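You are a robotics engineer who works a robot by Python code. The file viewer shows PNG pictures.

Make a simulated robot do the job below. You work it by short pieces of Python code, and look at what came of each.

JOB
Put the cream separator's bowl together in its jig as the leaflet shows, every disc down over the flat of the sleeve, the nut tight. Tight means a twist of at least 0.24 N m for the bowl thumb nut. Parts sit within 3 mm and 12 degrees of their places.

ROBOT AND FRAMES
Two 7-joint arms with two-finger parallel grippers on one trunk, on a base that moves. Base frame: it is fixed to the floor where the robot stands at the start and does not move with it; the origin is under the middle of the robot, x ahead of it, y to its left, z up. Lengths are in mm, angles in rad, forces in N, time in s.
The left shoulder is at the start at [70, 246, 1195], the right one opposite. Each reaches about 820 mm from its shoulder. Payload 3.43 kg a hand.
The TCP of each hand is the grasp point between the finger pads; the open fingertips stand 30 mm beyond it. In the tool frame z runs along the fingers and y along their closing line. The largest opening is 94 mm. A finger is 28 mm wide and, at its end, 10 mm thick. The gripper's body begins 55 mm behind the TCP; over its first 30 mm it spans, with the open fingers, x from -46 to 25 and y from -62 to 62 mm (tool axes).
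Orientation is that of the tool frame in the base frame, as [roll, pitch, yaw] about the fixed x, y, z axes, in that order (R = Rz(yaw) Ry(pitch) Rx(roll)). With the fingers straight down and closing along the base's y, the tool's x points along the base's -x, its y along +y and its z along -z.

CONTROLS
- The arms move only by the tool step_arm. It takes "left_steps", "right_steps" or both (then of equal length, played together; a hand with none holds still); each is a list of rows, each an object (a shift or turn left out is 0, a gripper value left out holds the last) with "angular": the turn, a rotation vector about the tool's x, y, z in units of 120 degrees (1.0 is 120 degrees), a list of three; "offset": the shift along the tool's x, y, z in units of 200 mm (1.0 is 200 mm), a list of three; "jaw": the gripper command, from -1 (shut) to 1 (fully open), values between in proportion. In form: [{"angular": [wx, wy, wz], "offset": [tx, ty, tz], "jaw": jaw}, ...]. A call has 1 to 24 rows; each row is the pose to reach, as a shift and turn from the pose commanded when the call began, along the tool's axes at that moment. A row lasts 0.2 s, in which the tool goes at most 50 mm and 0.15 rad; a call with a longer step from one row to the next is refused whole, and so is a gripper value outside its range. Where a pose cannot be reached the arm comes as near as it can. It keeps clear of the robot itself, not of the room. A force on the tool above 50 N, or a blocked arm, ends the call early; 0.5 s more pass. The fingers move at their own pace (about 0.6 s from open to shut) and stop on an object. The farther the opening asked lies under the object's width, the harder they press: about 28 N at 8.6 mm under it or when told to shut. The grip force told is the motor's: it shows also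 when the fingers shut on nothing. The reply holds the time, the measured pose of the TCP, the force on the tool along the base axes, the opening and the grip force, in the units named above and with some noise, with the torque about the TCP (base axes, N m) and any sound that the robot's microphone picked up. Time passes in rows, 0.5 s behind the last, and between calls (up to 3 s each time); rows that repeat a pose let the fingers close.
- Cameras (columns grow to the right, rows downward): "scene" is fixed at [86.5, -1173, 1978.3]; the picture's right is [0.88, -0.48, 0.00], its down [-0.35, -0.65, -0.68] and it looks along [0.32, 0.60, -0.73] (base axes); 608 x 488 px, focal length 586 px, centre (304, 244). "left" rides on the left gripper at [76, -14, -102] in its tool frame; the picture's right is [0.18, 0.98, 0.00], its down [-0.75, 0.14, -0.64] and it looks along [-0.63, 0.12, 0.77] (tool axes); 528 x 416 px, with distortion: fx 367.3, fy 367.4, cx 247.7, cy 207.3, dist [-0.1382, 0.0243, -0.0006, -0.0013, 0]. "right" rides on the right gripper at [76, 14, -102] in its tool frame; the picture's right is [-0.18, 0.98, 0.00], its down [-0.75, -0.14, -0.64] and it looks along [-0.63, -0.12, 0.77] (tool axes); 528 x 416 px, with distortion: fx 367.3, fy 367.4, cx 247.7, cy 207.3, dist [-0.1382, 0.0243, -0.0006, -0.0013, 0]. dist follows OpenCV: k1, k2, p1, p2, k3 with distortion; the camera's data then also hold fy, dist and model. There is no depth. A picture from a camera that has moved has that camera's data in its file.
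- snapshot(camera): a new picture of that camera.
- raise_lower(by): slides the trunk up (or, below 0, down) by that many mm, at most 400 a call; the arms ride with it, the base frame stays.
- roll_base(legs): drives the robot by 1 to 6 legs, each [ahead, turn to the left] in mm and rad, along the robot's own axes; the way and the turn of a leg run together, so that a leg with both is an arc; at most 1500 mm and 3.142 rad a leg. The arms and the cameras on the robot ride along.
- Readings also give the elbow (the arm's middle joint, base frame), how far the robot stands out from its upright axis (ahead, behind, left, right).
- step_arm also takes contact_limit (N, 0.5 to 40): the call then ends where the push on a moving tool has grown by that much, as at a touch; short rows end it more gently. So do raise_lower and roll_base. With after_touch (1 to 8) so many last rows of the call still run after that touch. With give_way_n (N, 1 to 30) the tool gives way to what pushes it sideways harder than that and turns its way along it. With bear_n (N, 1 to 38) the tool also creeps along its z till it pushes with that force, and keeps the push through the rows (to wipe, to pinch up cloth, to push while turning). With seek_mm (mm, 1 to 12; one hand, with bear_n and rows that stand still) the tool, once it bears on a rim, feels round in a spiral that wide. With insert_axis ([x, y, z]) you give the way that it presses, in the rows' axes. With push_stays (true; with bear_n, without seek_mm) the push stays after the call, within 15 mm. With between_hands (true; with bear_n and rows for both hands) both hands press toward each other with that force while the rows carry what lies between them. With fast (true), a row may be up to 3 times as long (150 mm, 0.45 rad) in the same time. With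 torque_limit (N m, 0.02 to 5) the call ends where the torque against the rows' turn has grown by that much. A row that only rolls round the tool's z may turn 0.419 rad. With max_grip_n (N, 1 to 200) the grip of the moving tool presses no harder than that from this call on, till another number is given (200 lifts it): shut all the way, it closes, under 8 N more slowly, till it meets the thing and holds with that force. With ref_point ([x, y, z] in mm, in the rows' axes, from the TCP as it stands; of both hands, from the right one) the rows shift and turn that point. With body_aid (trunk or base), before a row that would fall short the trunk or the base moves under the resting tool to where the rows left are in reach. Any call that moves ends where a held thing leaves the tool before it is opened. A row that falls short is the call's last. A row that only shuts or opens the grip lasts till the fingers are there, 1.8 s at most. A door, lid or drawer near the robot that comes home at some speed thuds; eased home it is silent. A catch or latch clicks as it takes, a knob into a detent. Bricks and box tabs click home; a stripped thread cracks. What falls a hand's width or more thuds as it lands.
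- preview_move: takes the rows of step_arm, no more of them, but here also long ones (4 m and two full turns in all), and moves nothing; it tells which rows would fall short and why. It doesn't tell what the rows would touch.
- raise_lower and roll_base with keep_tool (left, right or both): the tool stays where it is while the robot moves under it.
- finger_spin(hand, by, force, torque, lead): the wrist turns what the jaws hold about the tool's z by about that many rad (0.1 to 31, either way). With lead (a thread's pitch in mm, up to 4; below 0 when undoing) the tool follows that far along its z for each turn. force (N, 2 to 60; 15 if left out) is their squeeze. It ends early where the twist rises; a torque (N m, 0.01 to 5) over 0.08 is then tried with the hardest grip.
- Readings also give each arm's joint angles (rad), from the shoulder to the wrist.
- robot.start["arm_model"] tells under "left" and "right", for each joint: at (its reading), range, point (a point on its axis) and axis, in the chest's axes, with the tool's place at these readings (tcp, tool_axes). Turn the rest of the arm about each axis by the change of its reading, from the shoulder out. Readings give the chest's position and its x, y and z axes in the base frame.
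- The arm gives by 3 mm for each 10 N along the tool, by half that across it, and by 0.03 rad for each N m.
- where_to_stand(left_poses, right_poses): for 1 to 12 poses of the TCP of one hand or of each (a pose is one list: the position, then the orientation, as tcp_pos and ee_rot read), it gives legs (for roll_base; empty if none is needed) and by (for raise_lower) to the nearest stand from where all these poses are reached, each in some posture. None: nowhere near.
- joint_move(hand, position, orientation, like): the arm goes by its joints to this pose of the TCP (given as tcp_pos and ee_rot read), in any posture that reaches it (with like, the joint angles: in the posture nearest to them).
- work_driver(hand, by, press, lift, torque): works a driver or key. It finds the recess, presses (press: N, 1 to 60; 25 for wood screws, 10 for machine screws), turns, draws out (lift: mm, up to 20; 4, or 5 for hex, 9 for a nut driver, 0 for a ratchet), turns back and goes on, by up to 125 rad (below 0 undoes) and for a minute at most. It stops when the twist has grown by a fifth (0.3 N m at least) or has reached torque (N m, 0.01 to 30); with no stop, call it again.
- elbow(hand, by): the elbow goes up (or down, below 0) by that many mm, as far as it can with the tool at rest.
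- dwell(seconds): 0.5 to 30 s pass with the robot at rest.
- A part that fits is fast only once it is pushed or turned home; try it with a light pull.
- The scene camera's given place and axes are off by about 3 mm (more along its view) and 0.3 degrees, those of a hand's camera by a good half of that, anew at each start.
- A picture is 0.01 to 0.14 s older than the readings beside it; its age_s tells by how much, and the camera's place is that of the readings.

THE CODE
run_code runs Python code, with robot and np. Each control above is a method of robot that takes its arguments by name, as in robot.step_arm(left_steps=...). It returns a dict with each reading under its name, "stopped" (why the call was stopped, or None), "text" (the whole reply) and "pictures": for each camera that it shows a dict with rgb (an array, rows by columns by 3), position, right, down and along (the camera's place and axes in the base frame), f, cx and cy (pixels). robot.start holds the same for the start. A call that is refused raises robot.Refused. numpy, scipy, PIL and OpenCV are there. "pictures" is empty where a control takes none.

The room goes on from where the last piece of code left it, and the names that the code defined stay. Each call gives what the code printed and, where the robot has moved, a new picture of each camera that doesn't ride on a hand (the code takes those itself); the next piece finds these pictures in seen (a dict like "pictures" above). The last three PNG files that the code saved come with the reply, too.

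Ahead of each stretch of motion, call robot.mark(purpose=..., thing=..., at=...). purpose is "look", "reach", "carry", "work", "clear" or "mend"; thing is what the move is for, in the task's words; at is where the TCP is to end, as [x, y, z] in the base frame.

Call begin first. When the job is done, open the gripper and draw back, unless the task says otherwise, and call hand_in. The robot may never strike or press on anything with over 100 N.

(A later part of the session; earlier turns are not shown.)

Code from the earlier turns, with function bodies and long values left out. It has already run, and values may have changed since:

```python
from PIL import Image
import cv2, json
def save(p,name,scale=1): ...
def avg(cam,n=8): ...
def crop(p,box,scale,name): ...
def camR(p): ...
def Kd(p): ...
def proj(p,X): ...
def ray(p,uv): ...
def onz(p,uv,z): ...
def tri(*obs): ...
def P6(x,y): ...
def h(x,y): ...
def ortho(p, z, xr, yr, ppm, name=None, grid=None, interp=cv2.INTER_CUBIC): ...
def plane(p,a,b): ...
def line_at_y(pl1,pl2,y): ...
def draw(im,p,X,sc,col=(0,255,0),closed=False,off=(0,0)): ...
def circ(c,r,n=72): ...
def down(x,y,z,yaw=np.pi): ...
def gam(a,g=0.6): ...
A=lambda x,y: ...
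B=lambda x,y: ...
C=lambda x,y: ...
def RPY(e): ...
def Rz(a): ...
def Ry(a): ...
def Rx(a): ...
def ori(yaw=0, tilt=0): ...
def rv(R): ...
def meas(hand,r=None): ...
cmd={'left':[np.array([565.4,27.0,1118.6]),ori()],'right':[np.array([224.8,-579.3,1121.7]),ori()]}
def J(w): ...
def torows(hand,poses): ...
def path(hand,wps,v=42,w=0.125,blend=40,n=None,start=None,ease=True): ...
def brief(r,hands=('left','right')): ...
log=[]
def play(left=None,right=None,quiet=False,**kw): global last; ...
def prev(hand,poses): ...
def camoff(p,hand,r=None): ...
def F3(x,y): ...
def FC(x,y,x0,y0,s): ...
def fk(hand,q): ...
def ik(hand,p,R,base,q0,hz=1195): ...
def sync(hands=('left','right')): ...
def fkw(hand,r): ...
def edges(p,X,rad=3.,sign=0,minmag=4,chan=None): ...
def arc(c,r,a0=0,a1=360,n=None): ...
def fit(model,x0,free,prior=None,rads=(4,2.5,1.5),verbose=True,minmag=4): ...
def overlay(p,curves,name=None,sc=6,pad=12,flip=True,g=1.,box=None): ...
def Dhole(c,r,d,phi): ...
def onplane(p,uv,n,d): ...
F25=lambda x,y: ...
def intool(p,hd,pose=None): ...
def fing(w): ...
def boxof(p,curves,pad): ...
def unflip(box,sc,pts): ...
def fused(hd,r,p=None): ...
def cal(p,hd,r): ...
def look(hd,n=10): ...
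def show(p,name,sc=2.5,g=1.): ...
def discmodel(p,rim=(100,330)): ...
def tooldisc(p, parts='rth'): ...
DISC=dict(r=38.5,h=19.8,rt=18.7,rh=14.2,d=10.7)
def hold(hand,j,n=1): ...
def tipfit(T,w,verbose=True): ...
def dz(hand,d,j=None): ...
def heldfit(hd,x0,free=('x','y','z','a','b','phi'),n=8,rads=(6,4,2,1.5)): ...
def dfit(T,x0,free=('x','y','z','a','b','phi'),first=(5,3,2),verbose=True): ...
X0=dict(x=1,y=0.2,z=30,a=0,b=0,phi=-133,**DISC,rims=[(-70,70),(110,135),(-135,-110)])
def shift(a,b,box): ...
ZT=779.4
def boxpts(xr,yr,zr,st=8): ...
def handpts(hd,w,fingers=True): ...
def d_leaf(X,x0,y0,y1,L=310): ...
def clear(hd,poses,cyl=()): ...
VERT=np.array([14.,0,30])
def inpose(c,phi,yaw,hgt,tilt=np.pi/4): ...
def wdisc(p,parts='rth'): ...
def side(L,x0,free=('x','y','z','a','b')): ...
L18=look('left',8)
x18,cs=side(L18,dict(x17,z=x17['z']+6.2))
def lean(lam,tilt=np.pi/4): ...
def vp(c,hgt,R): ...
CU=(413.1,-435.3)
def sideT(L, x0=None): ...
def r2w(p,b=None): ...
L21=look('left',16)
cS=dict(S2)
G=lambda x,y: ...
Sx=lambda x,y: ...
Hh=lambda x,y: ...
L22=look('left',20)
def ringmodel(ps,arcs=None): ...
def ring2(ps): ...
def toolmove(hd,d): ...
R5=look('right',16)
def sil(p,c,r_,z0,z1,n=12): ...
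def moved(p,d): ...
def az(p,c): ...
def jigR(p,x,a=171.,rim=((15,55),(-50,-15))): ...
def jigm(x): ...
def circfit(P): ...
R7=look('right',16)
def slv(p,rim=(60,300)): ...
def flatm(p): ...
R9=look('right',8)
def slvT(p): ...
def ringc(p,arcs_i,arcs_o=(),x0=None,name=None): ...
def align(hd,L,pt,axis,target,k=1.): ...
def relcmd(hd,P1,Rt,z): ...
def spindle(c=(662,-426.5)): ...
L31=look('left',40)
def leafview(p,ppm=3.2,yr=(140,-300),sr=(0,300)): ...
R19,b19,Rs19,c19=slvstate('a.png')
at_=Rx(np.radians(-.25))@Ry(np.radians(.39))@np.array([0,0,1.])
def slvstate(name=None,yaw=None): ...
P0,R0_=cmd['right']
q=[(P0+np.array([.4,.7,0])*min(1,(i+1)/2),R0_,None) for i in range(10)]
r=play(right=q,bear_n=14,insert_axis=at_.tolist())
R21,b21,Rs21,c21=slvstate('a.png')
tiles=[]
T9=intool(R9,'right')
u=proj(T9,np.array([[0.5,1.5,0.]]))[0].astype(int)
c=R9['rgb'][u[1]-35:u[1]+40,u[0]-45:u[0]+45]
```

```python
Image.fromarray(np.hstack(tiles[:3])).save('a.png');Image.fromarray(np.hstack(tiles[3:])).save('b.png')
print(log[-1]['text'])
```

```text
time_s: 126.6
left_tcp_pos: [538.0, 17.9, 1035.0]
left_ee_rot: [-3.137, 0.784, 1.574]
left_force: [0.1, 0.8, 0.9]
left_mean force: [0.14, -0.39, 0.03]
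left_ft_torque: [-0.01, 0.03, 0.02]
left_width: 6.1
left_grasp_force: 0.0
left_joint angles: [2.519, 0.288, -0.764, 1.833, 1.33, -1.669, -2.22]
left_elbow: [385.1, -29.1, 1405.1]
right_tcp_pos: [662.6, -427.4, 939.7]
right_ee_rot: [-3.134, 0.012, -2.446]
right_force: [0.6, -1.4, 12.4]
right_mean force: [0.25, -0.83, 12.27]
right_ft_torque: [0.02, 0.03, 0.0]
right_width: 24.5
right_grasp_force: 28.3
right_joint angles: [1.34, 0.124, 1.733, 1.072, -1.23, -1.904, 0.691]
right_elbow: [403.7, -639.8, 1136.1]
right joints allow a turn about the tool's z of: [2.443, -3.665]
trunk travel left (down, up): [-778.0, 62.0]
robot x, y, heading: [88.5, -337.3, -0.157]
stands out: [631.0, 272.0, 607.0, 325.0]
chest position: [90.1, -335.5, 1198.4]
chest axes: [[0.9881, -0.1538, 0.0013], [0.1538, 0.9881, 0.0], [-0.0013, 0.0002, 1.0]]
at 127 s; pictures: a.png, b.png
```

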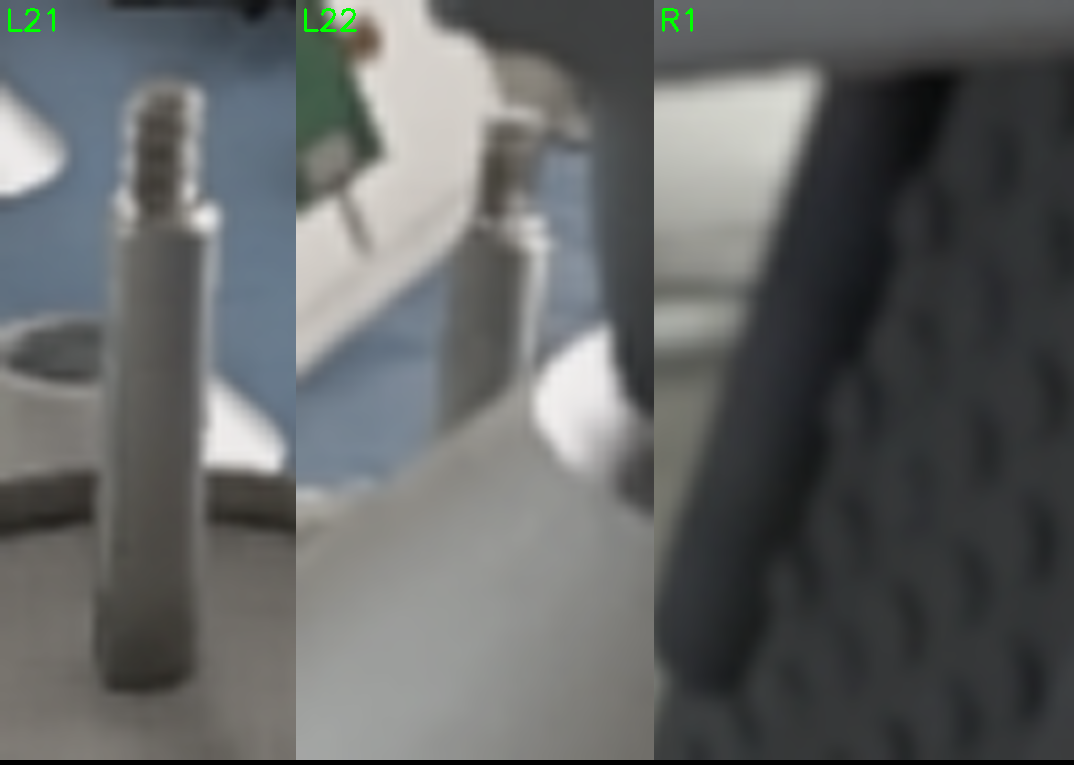

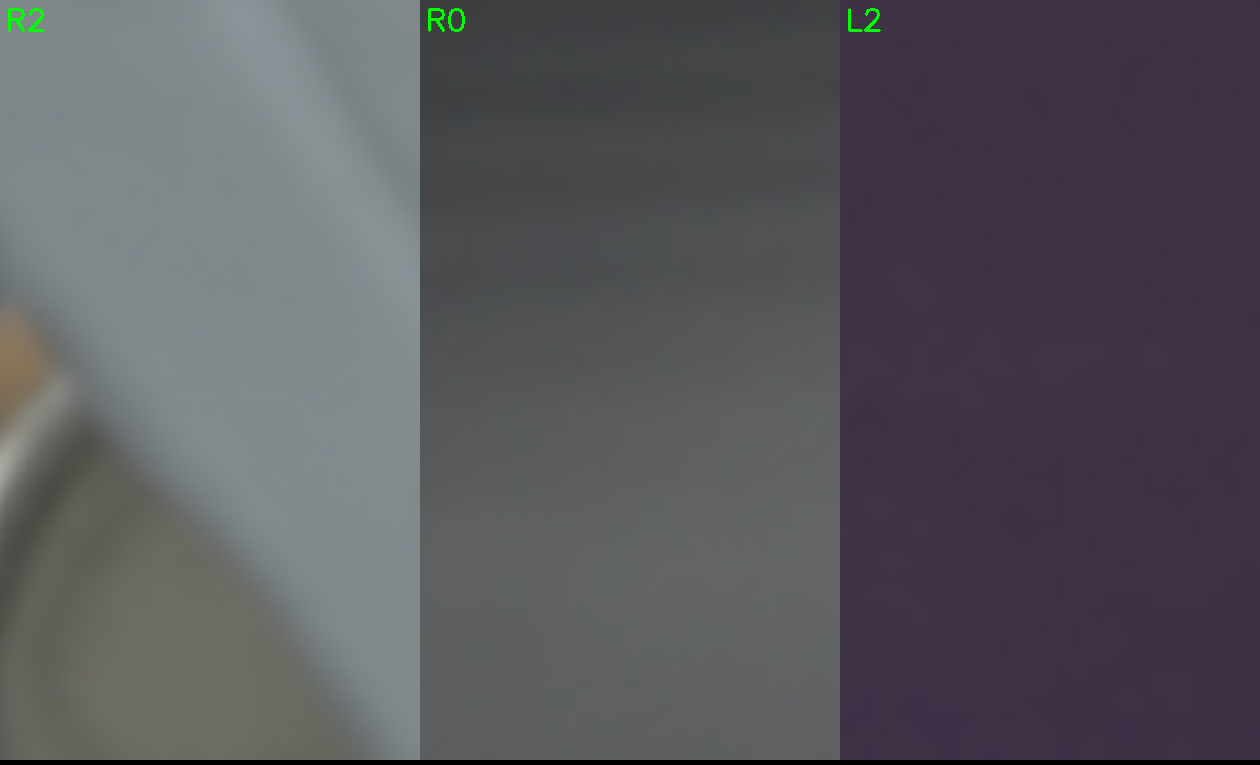

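```python
TT=[log[-1]['right_ft_torque']];FF=[]
for i in range(3):
    last=r=robot.dwell(seconds=.5); log.append(r); TT.append(r['right_ft_torque']);FF.append(r['right_mean force']); print(r['right_force'],r['right_mean force'],r['right_ft_torque'],r['right_tcp_pos'])
T_=np.mean(TT,0);F_=np.mean(FF,0)+[0,0,2.2];h=.0536
print('cop',1000*(-T_[1]-h*F_[0])/F_[2]+.2,1000*(T_[0]-h*F_[1])/F_[2]-1.0)
R22=look('right',30)
ims=[]
for p,c in ((R19,c19),(R22,c21)):
    im=ortho(p,828.5,(c[0]-60,c[0]+60),(c[1]-60,c[1]+60),6)
    im=gam(np.array(im),.7).copy()
    for r_ in (47,49.5): cv2.circle(im,(360,360),int(r_*6),(0,255,0),1)
    ims.append(im)
Image.fromarray(np.hstack(ims)).save('a.png')
```

```text
[0.4, -1.8, 12.9] [0.32, -0.57, 11.93] [0.04, 0.04, 0.0] [662.6, -427.4, 939.7]
[0.5, -0.5, 12.2] [0.46, -0.79, 12.53] [0.03, 0.06, 0.01] [662.6, -427.4, 939.7]
[-0.4, -1.0, 12.5] [0.38, -0.66, 12.21] [0.01, 0.03, -0.01] [662.7, -427.4, 939.7]
cop -4.0102149295123635 3.2355442569909867
right fused-cmd [-0.03 -1.01  1.11] [-0.4  -4.85  0.73]
at 128 s; pictures: scene, a.png
```

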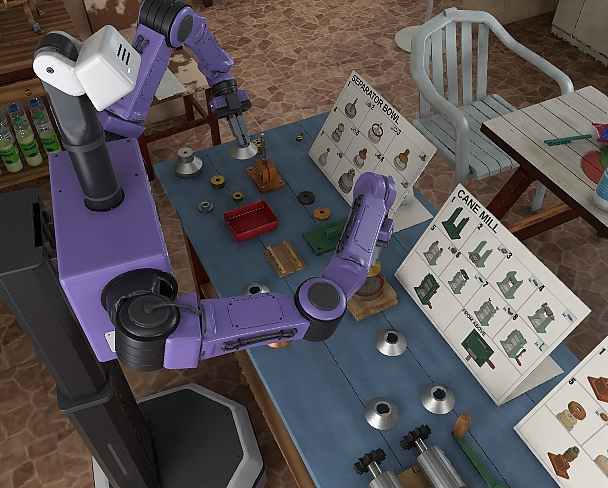

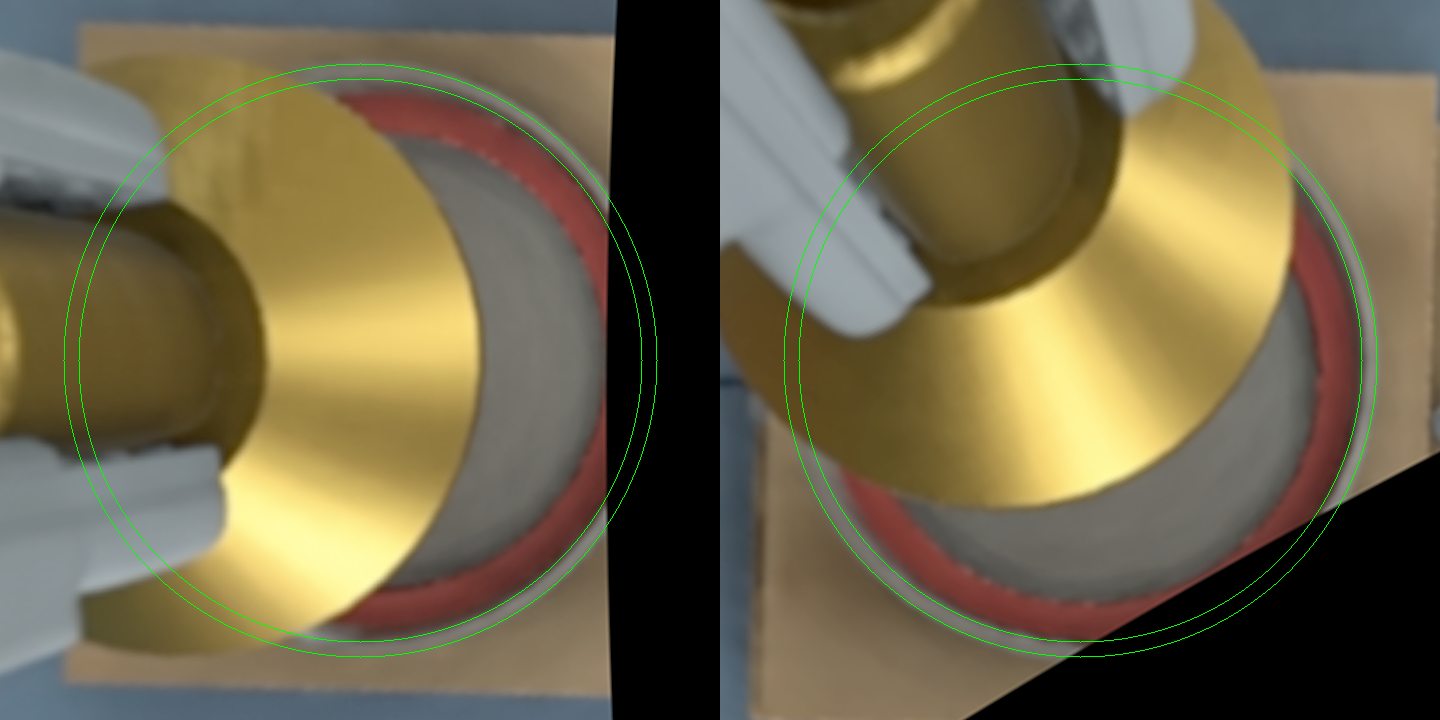

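```python
def unroll(p,c=(662,-426.3),zr=(812,912),w=22,ppm=9):
    d=p['position'][:2]-np.array(c);d/=np.linalg.norm(d);s=np.array([-d[1],d[0]]) # to the right as seen from the camera
    zs=np.arange(zr[1],zr[0],-1/ppm);us=np.arange(-w,w,1/ppm);U,Z=np.meshgrid(us,zs)
    X=np.stack([c[0]+U*s[0],c[1]+U*s[1],Z],-1).reshape(-1,3)
    uv=proj(p,X).reshape(*U.shape,2).astype(np.float32);print('view from',np.degrees(np.arctan2(d[1],d[0])).round())
    im=gam(cv2.remap(p['rgb'],uv[...,0],uv[...,1],cv2.INTER_CUBIC),.8).copy()
    for u in (-8,-5,0,5,8):
        for y in range(0,im.shape[0],18): cv2.circle(im,(int((u+w)*ppm),y),1,(0,255,0),-1)
    return im
Image.fromarray(np.hstack([unroll(p) for p in (L21,L22,cS,R5)])).save('a.png')
```

```text
view from 77.0
view from 103.0
view from -128.0
view from 168.0
at 128 s; pictures: a.png
```

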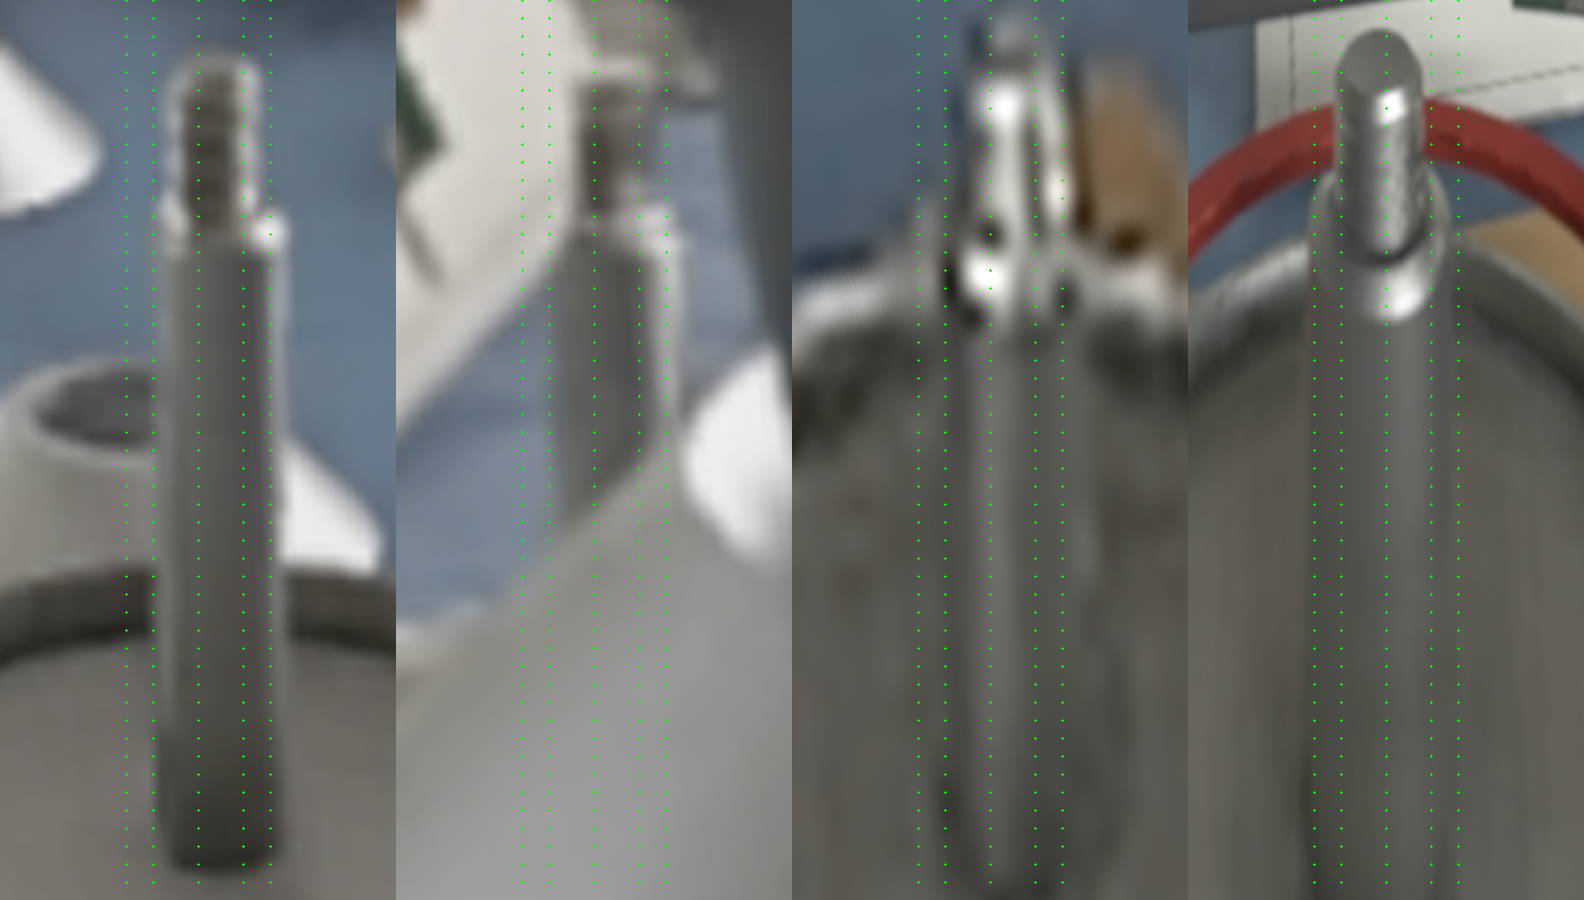

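```python
robot.mark(purpose='carry',thing='brass sleeve',at=[661,-426.5,942])
P0,R0_=cmd['right'];P0=P0.copy();P0[2]=934.2;cmd['right'][0]=P0
bt=np.array([0.1,1.35,53.6]);b0=P0+R0_@bt;print(b0)
def slvpose(dyaw,z,b=b0,R=R0_):
    R=Rz(np.radians(dyaw))@R;return (np.array([b[0],b[1],z])-R@bt,R,None)
b0=b0+[0,-.3,0]
q=[slvpose(0,884,b0),slvpose(-3,887.5,b0)]+[slvpose(a,888.6,b0) for a in (-12,-27,-44,-61,-78,-95,-109,-118,-122)]
prev('right',q+[slvpose(-145,888.6,b0),slvpose(-145,818,b0)])
```

```text
[ 662.2  -425.06  880.6 ]
every row is in reach
at 128 s; pictures: scene
```

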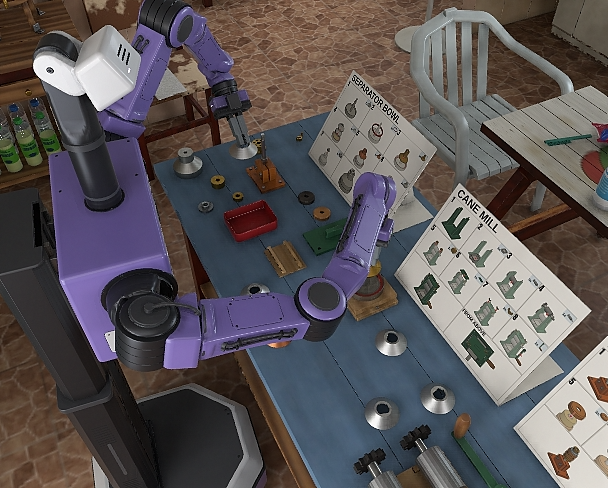

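```python
q=[slvpose(0,884,b0),slvpose(-3,887.5,b0)]+[slvpose(a,888.6,b0) for a in list(np.linspace(-10,-113,14))+[-119,-122]]
r=play(right=q)
R23,b23,Rs23,c23=slvstate('a.png')
```

```text
right tcp [ 659.9 -426.   942.8] cmd [ 661.06 -425.25  942.2 ] yaw -1.433 z [   -3.   -11. -1000.] F [0.5, 0.7, -1.1] T [0.0, -0.02, -0.02] w 24.5 g 28.0
t 132.3 stopped: None ["right joints allow a turn about the tool's z of: [0.873, -5.76]"]
right fused-cmd [-0.85 -0.41  0.27] [-1.62 -0.01  2.31]
{'x': 0.97, 'y': 1.69, 'z': 51.36, 'a': -0.08, 'b': -0.09} rms 0.54 n 107
{'x': 662.1, 'y': -427.56} rms 0.33 n 90
base [ 661.57 -424.92  891.09] down axis [  -1.7   -10.31 -999.95] off [-0.53  2.64]
at 132 s; pictures: scene, a.png
```

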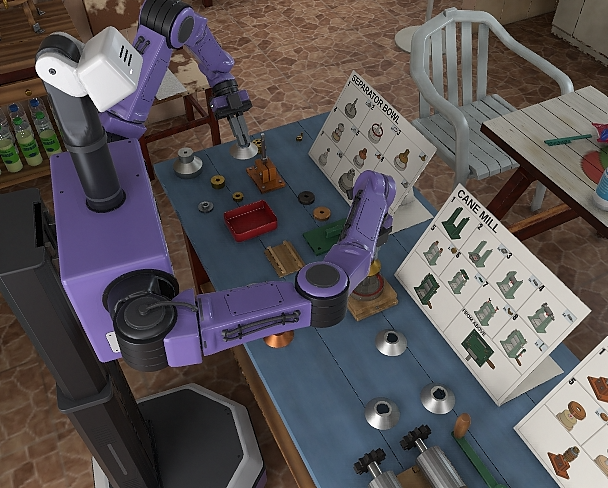

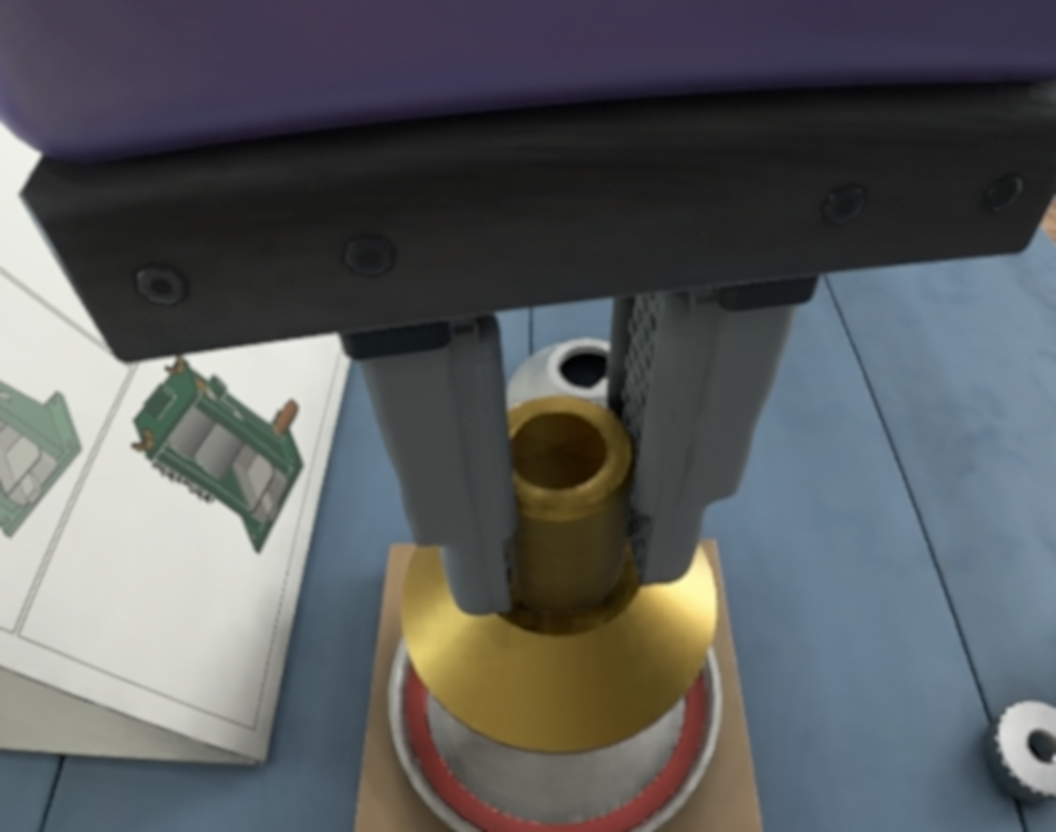

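```python
robot.mark(purpose='carry',thing='brass sleeve',at=[661.5,-425.8,873.5])
b1=b0+[.4,-.5,0]
q=[slvpose(-122,888.6,b1)]*2+[slvpose(-122-1.3*(i+1),888.6,b1) for i in range(16)]
r=play(right=q,bear_n=3,insert_axis=at_.tolist(),torque_limit=.08)
R24=look('right');show(R24,'a.png',2,.8)
```

```text
right tcp [ 660.6 -425.8  928.9] cmd [ 661.58 -425.35  942.2 ] yaw -1.797 z [   -2.    -3. -1000.] F [0.4, -1.2, -2.0] T [-0.01, 0.0, -0.03] w 24.5 g 28.4
t 136.3 stopped: None ["right joints allow a turn about the tool's z of: [0.524, -6.109]"]
right fused-cmd [ -0.69  -0.72 -14.21] [ 2.99 -3.31  0.79]
at 136 s; pictures: scene, a.png
```

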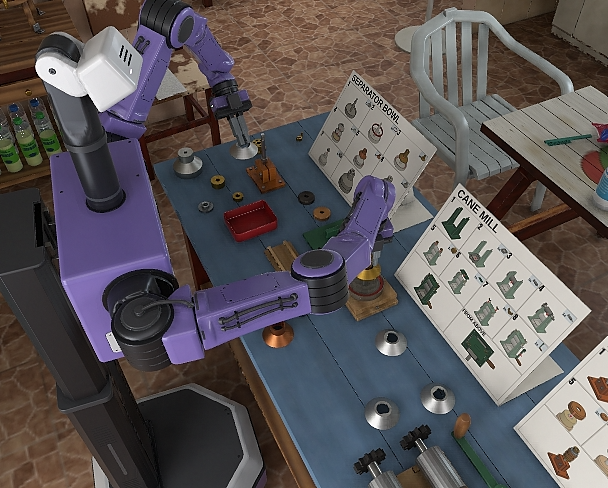

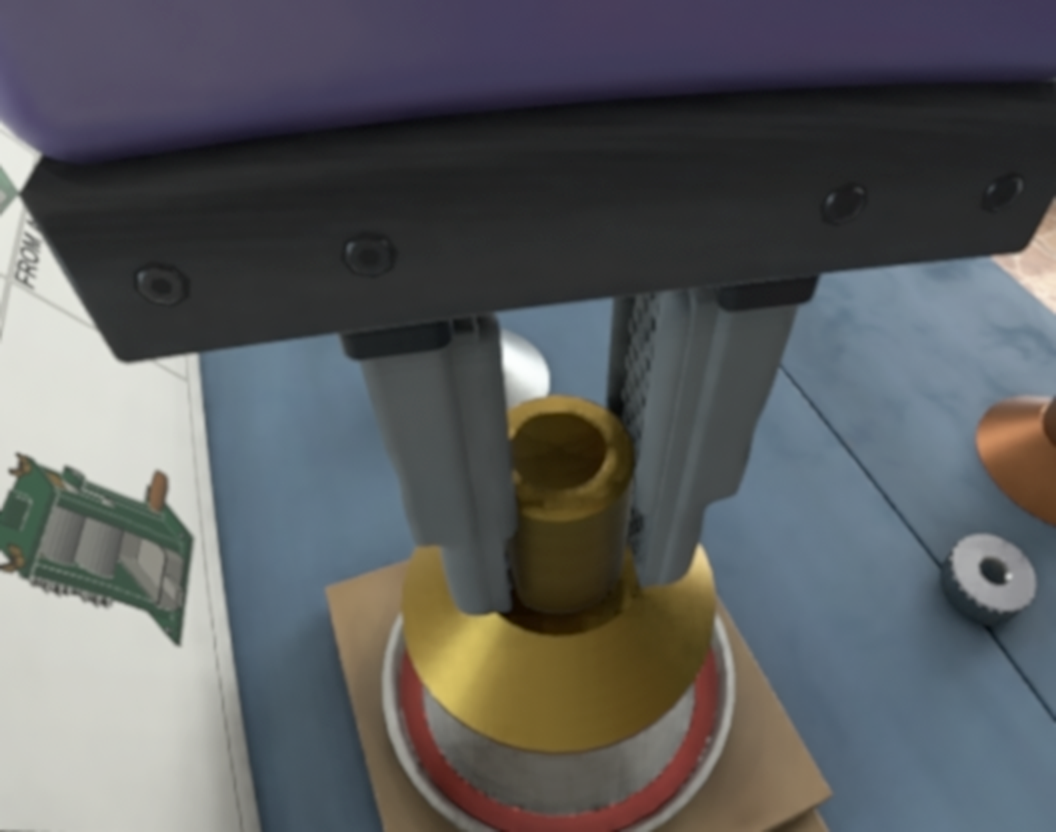

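```python
P0,R0_=cmd['right'];P0=P0.copy();P0[2]=927;cmd['right'][0]=P0
q=[slvpose(-142.8+min(3,1.5*(i+1)),z,b1) for i,z in enumerate(np.linspace(868,815.5,11))]
r=play(right=q,contact_limit=6)
R25=look('right');show(R25,'a.png',2.5,.8)
```

```text
right tcp [ 662.3 -425.7  874.1] cmd [ 662.3 -425.7  874.1] yaw -1.744 z [   -5.    -3. -1000.] F [-0.3, -0.3, -1.9] T [-0.02, -0.01, -0.01] w 24.5 g 28.0
t 139.3 stopped: stopped in row 11 (right hand): the force on the tool changed by as much as was asked; the commanded pose now lies on the row's line, as far along as the tool got ["right joints allow a turn about the tool's z of: [0.524, -5.934]", "stopped in row 11 (right hand): the force on the tool changed by as much as was asked; the commanded pose now lies on the row's line, as far along as the tool got"]
right fused-cmd [-0.23 -0.51 -0.2 ] [-0.24 -0.2   0.49]
at 139 s; pictures: scene, a.png
```

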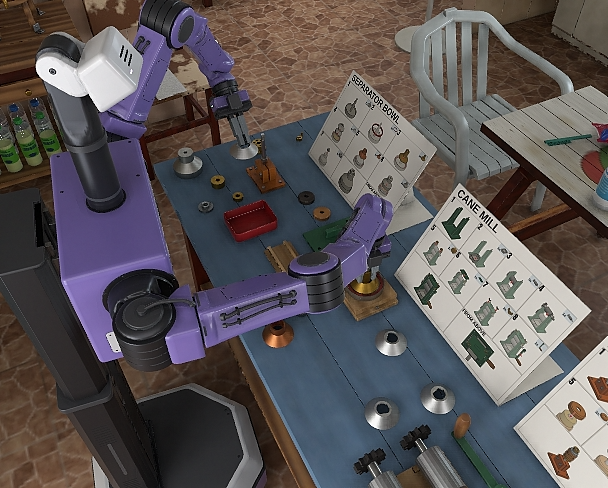

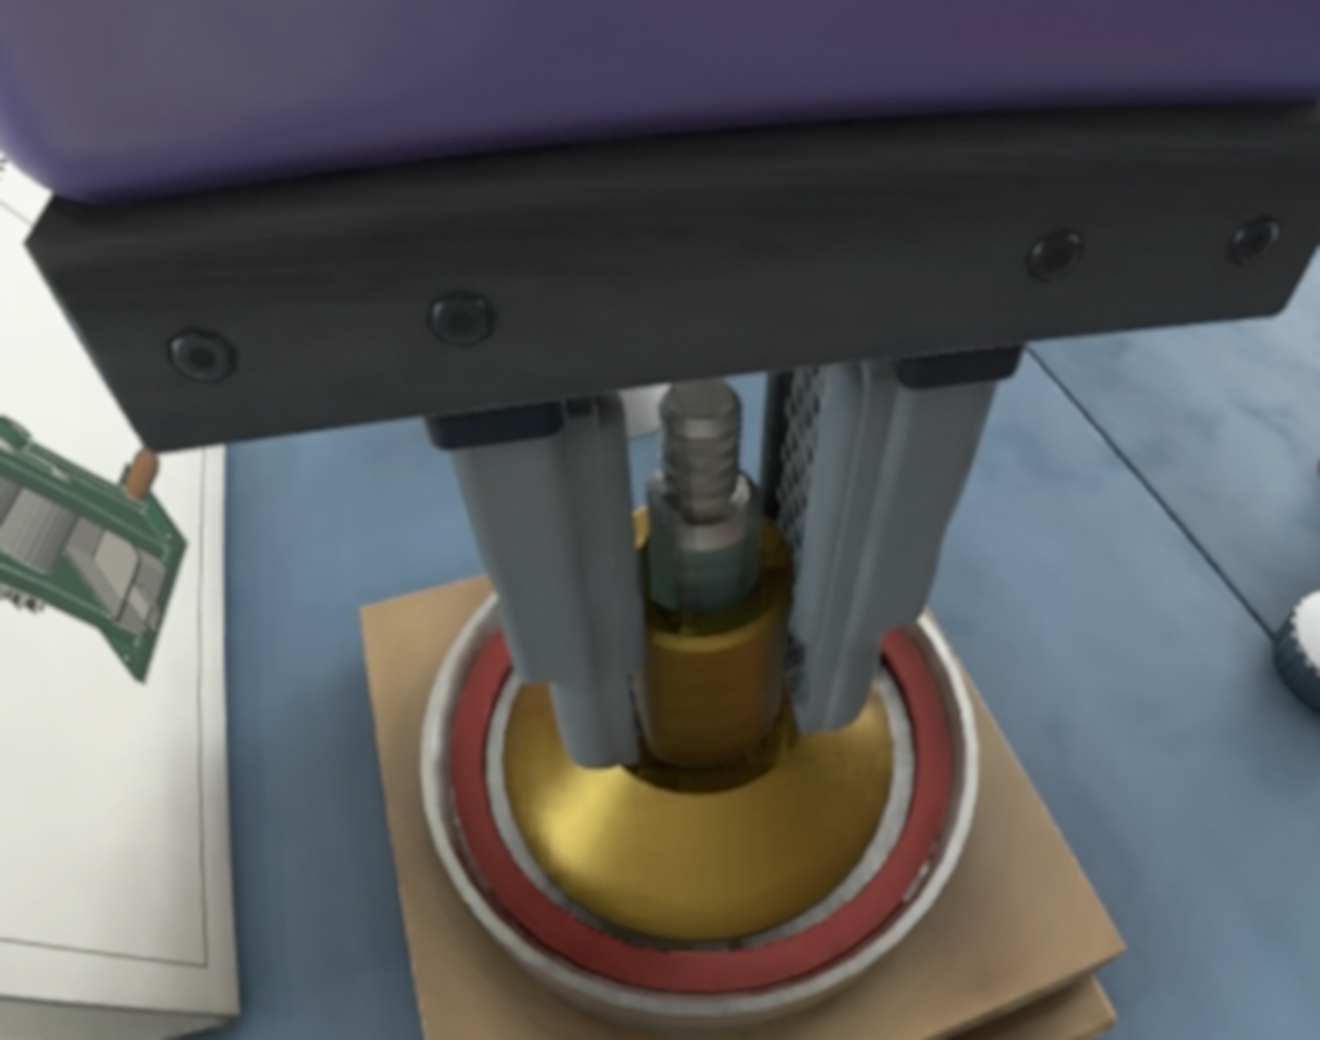

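```python
print(CU,x18,DISC,X0)
xE=sideT(L31)
Rl=lean(90)
# disc centre relative to the vertex (as picked: lean?), 
Pn,Rn=L18['pose'];v=Pn+Rn@VERT
dE_tool=Rn.T@(np.array([xE['x'],xE['y'],xE['z']])-Pn);aE_tool=Rn.T@(Rx(np.radians(xE['a']))@Ry(np.radians(xE['b'])))[:,2]
print('disc rim centre in tool',dE_tool,'axis in world at lean 90',Rl@aE_tool*1000)
Pl=np.array([CU[0],CU[1],ZT+58])-Rl@dE_tool
ql=path('left',[(Pl+[20,60,60],Rl,None),(Pl,Rl,None)],v=38,blend=70);ql=[(p,R,None) for p,R,j in ql]
print(Pl,len(ql));prev('left',ql+[(Pl-[0,0,35],Rl,None)])
```

```text
(413.1, -435.3) {'x': np.float64(942.1013664477463), 'y': np.float64(192.05838219227076), 'z': np.float64(786.0893026287556), 'phi': np.float64(-135.38112470009375), 'r': 38.5, 'h': 19.8, 'rt': 18.7, 'rh': 14.2, 'd': 10.7, 'rims': [(35, 215)], 'a': np.float64(-0.34360364819269357), 'b': np.float64(-0.07377220990161104)} {'r': 38.5, 'h': 19.8, 'rt': 18.7, 'rh': 14.2, 'd': 10.7} {'x': 1, 'y': 0.2, 'z': 30, 'a': 0, 'b': 0, 'phi': -133, 'r': 38.5, 'h': 19.8, 'rt': 18.7, 'rh': 14.2, 'd': 10.7, 'rims': [(-70, 70), (110, 135), (-135, -110)]}
{'x': 941.79, 'y': 192.29, 'z': 786.87, 'a': -1.86, 'b': -1.27} rms 0.50 n 85
vertex-centre [1.35 1.09] depth 5.69
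disc rim centre in tool [24.03 -1.76 39.92] axis in world at lean 90 [  9.57  45.44 998.92]
[ 414.86 -424.07  882.62] 15
every row is in reach
at 139 s; pictures: scene
```

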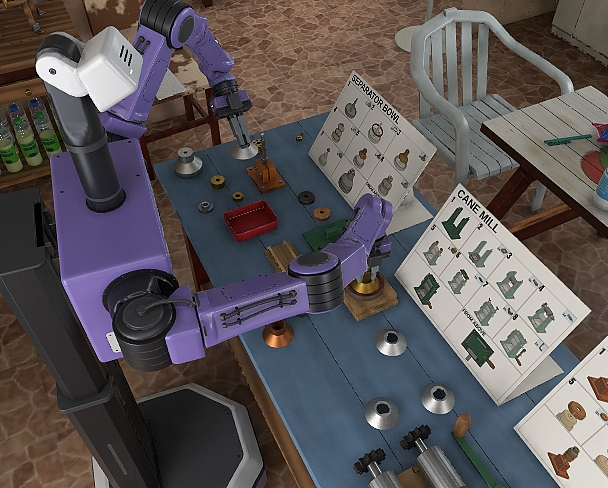

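```python
P0,R0_=cmd['right']
robot.mark(purpose='clear',thing='brass sleeve',at=[662,-426,950])
q=[(P0+[0,0,0],R0_,J(50)),(P0+[0,0,1],R0_,J(70)),(P0+[0,0,10],R0_,J(90))]+[(P0+[0,0,d],R0_,J(90)) for d in (35,62,76)]
r=play(right=q)
R26=look('right',20);show(R26,'a.png',2.5,.8)
ortho(R26,873.3,(640,684),(-448,-404),18,'b.png',grid=10);
```

```text
right tcp [ 659.5 -424.9  950.9] cmd [ 662.3 -425.7  950.1] yaw -1.742 z [   -5.    -4. -1000.] F [-0.4, -0.2, 0.7] T [-0.03, -0.05, 0.04] w 89.4 g 0.1
t 141.2 stopped: None ["right joints allow a turn about the tool's z of: [0.524, -6.109]"]
right fused-cmd [-2.04 -0.11  0.12] [-1.   -0.54  1.12]
at 141 s; pictures: scene, a.png, b.png
```

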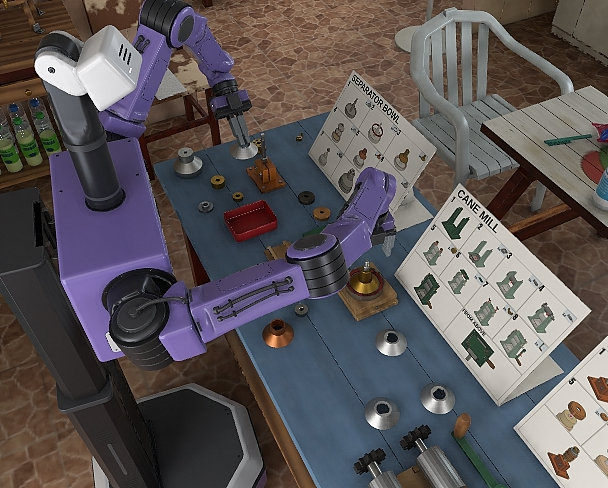

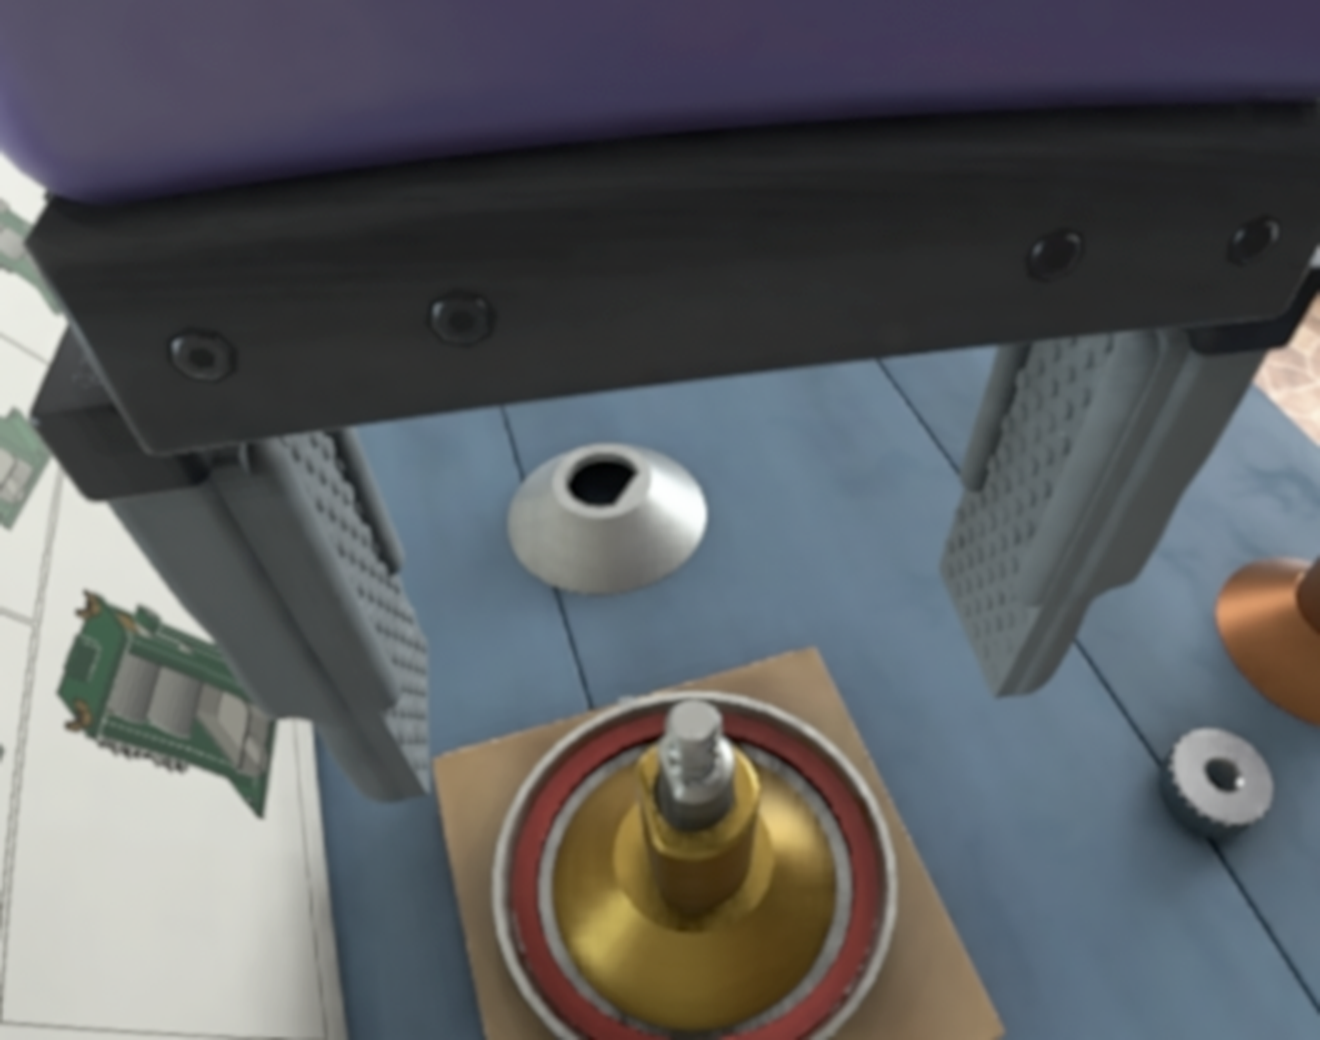

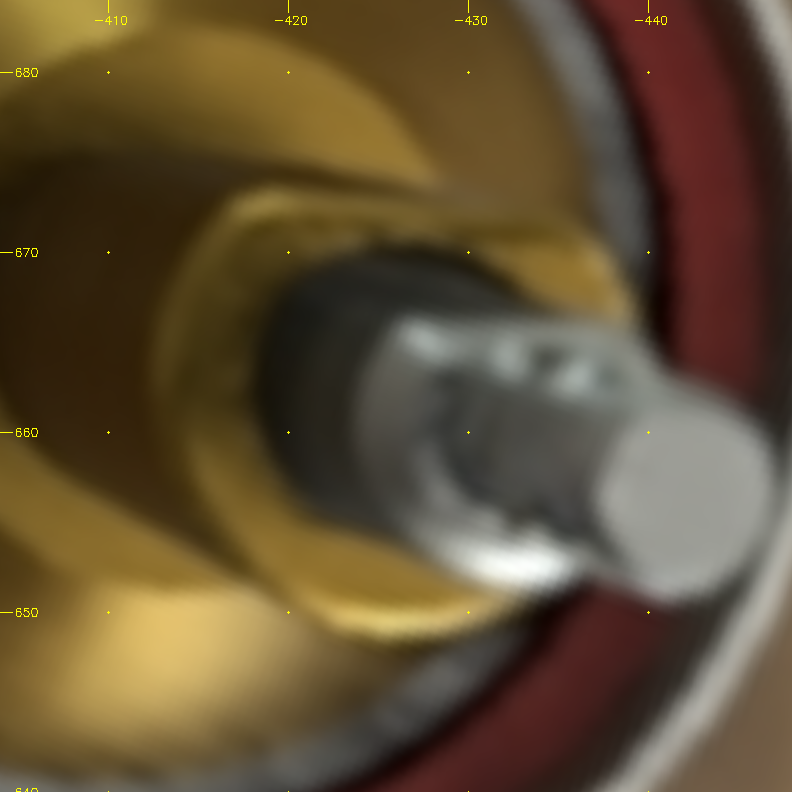

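```python
PHS=-7.
robot.mark(purpose='carry',thing='steel disc',at=(Pl-[0,0,33]).round().tolist())
r=play(left=ql)
L32=look('left',12);show(L32,'a.png',2.5,.8)
xE=sideT(L32)
```

```text
left tcp [ 415.  -425.3  883.1] cmd [ 414.86 -424.07  882.62] yaw -1.573 z [  -3. -705. -710.] F [-0.4, -0.4, -0.5] T [0.0, 0.0, -0.02] w 6.1 g 0.1
t 144.7 stopped: None ["left joints allow a turn about the tool's z of: [0.0, -6.283]"]
left fused-cmd [-0.57 -1.25  0.38] [ 3.49  1.   -1.07]
{'x': 941.98, 'y': 192.0, 'z': 786.23, 'a': -0.83, 'b': -0.13} rms 0.61 n 88
vertex-centre [1.15 1.37] depth 5.05
at 145 s; pictures: scene, a.png
```

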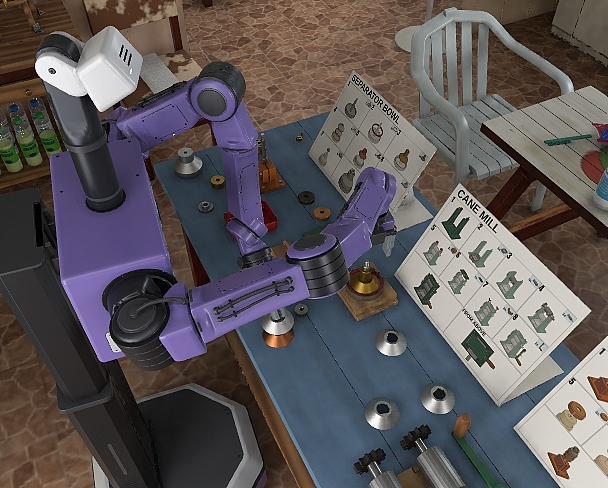

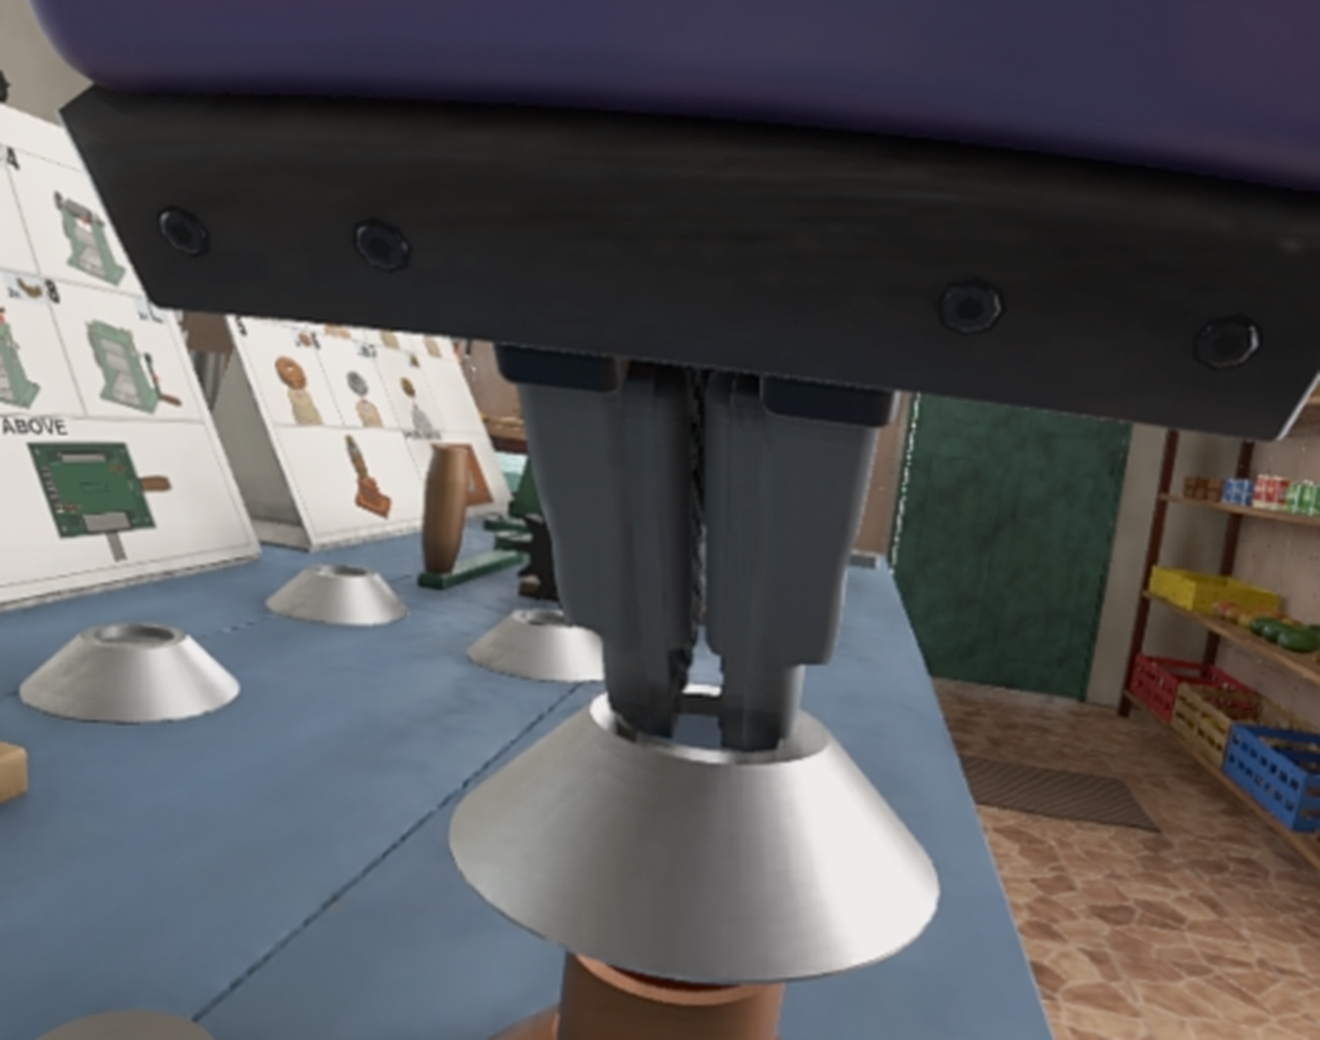

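```python
Pn,Rn=L18['pose'];dE_tool=Rn.T@(np.array([xE['x'],xE['y'],xE['z']])-Pn)
Pn,Rn=L32['pose'];cE=Pn+Rn@dE_tool;print('disc rim centre',cE,cE[2]-ZT)
for uv in ((566,955),(783,985),(680,1003),(680,988)):
    u=np.array([527-uv[0]/2.5+.5-.2,415-uv[1]/2.5+.5-.2]);print(uv,onplane(L32,u,np.array([0,1.,0]),-435.3),onplane(L32,u,np.array([0,1.,0]),-435.3+17.5))
def neckm(p):
    def m(x):
        s=sil(p,(x['x'],x['y']),x['r'],x['z']-11,x['z']-2);return [(p,s[0]),(p,s[1]),(p,arc((x['x'],x['y'],x['z']),x['r'],45,135,30))]
    return m
xn=fit(neckm(L32),dict(x=413.1,y=-435.3,z=ZT+42,r=17.3),['x','z','r'],rads=(5,3,2))
overlay(L32,[c[1] for c in neckm(L32)(xn)],'a.png',8,25,g=.8)
S2=dict(cS);S2['rgb']=avg('scene',20)['rgb']
overlay(S2,[arc((413.1,-435.3,ZT),38.5),arc(cE,38.5)],'b.png',12,15);
overlay(R26,[arc((413.1,-435.3,ZT),38.5)],'c.png',8,15);
```

```text
disc rim centre [ 412.41 -436.73  837.11] 57.70943544127613
(566, 955) [[ 430.91 -435.3   812.27]] [[ 427.24 -417.8   823.62]]
(783, 985) [[ 394.97 -435.3   814.59]] [[ 395.9  -417.8   825.64]]
(680, 1003) [[ 411.03 -435.3   807.75]] [[ 409.91 -417.8   819.67]]
(680, 988) [[ 411.39 -435.3   810.52]] [[ 410.21 -417.8   822.09]]
{'x': 412.78, 'z': 822.0, 'r': 18.04} rms 0.68 n 44
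at 145 s; pictures: a.png, b.png, c.png
```

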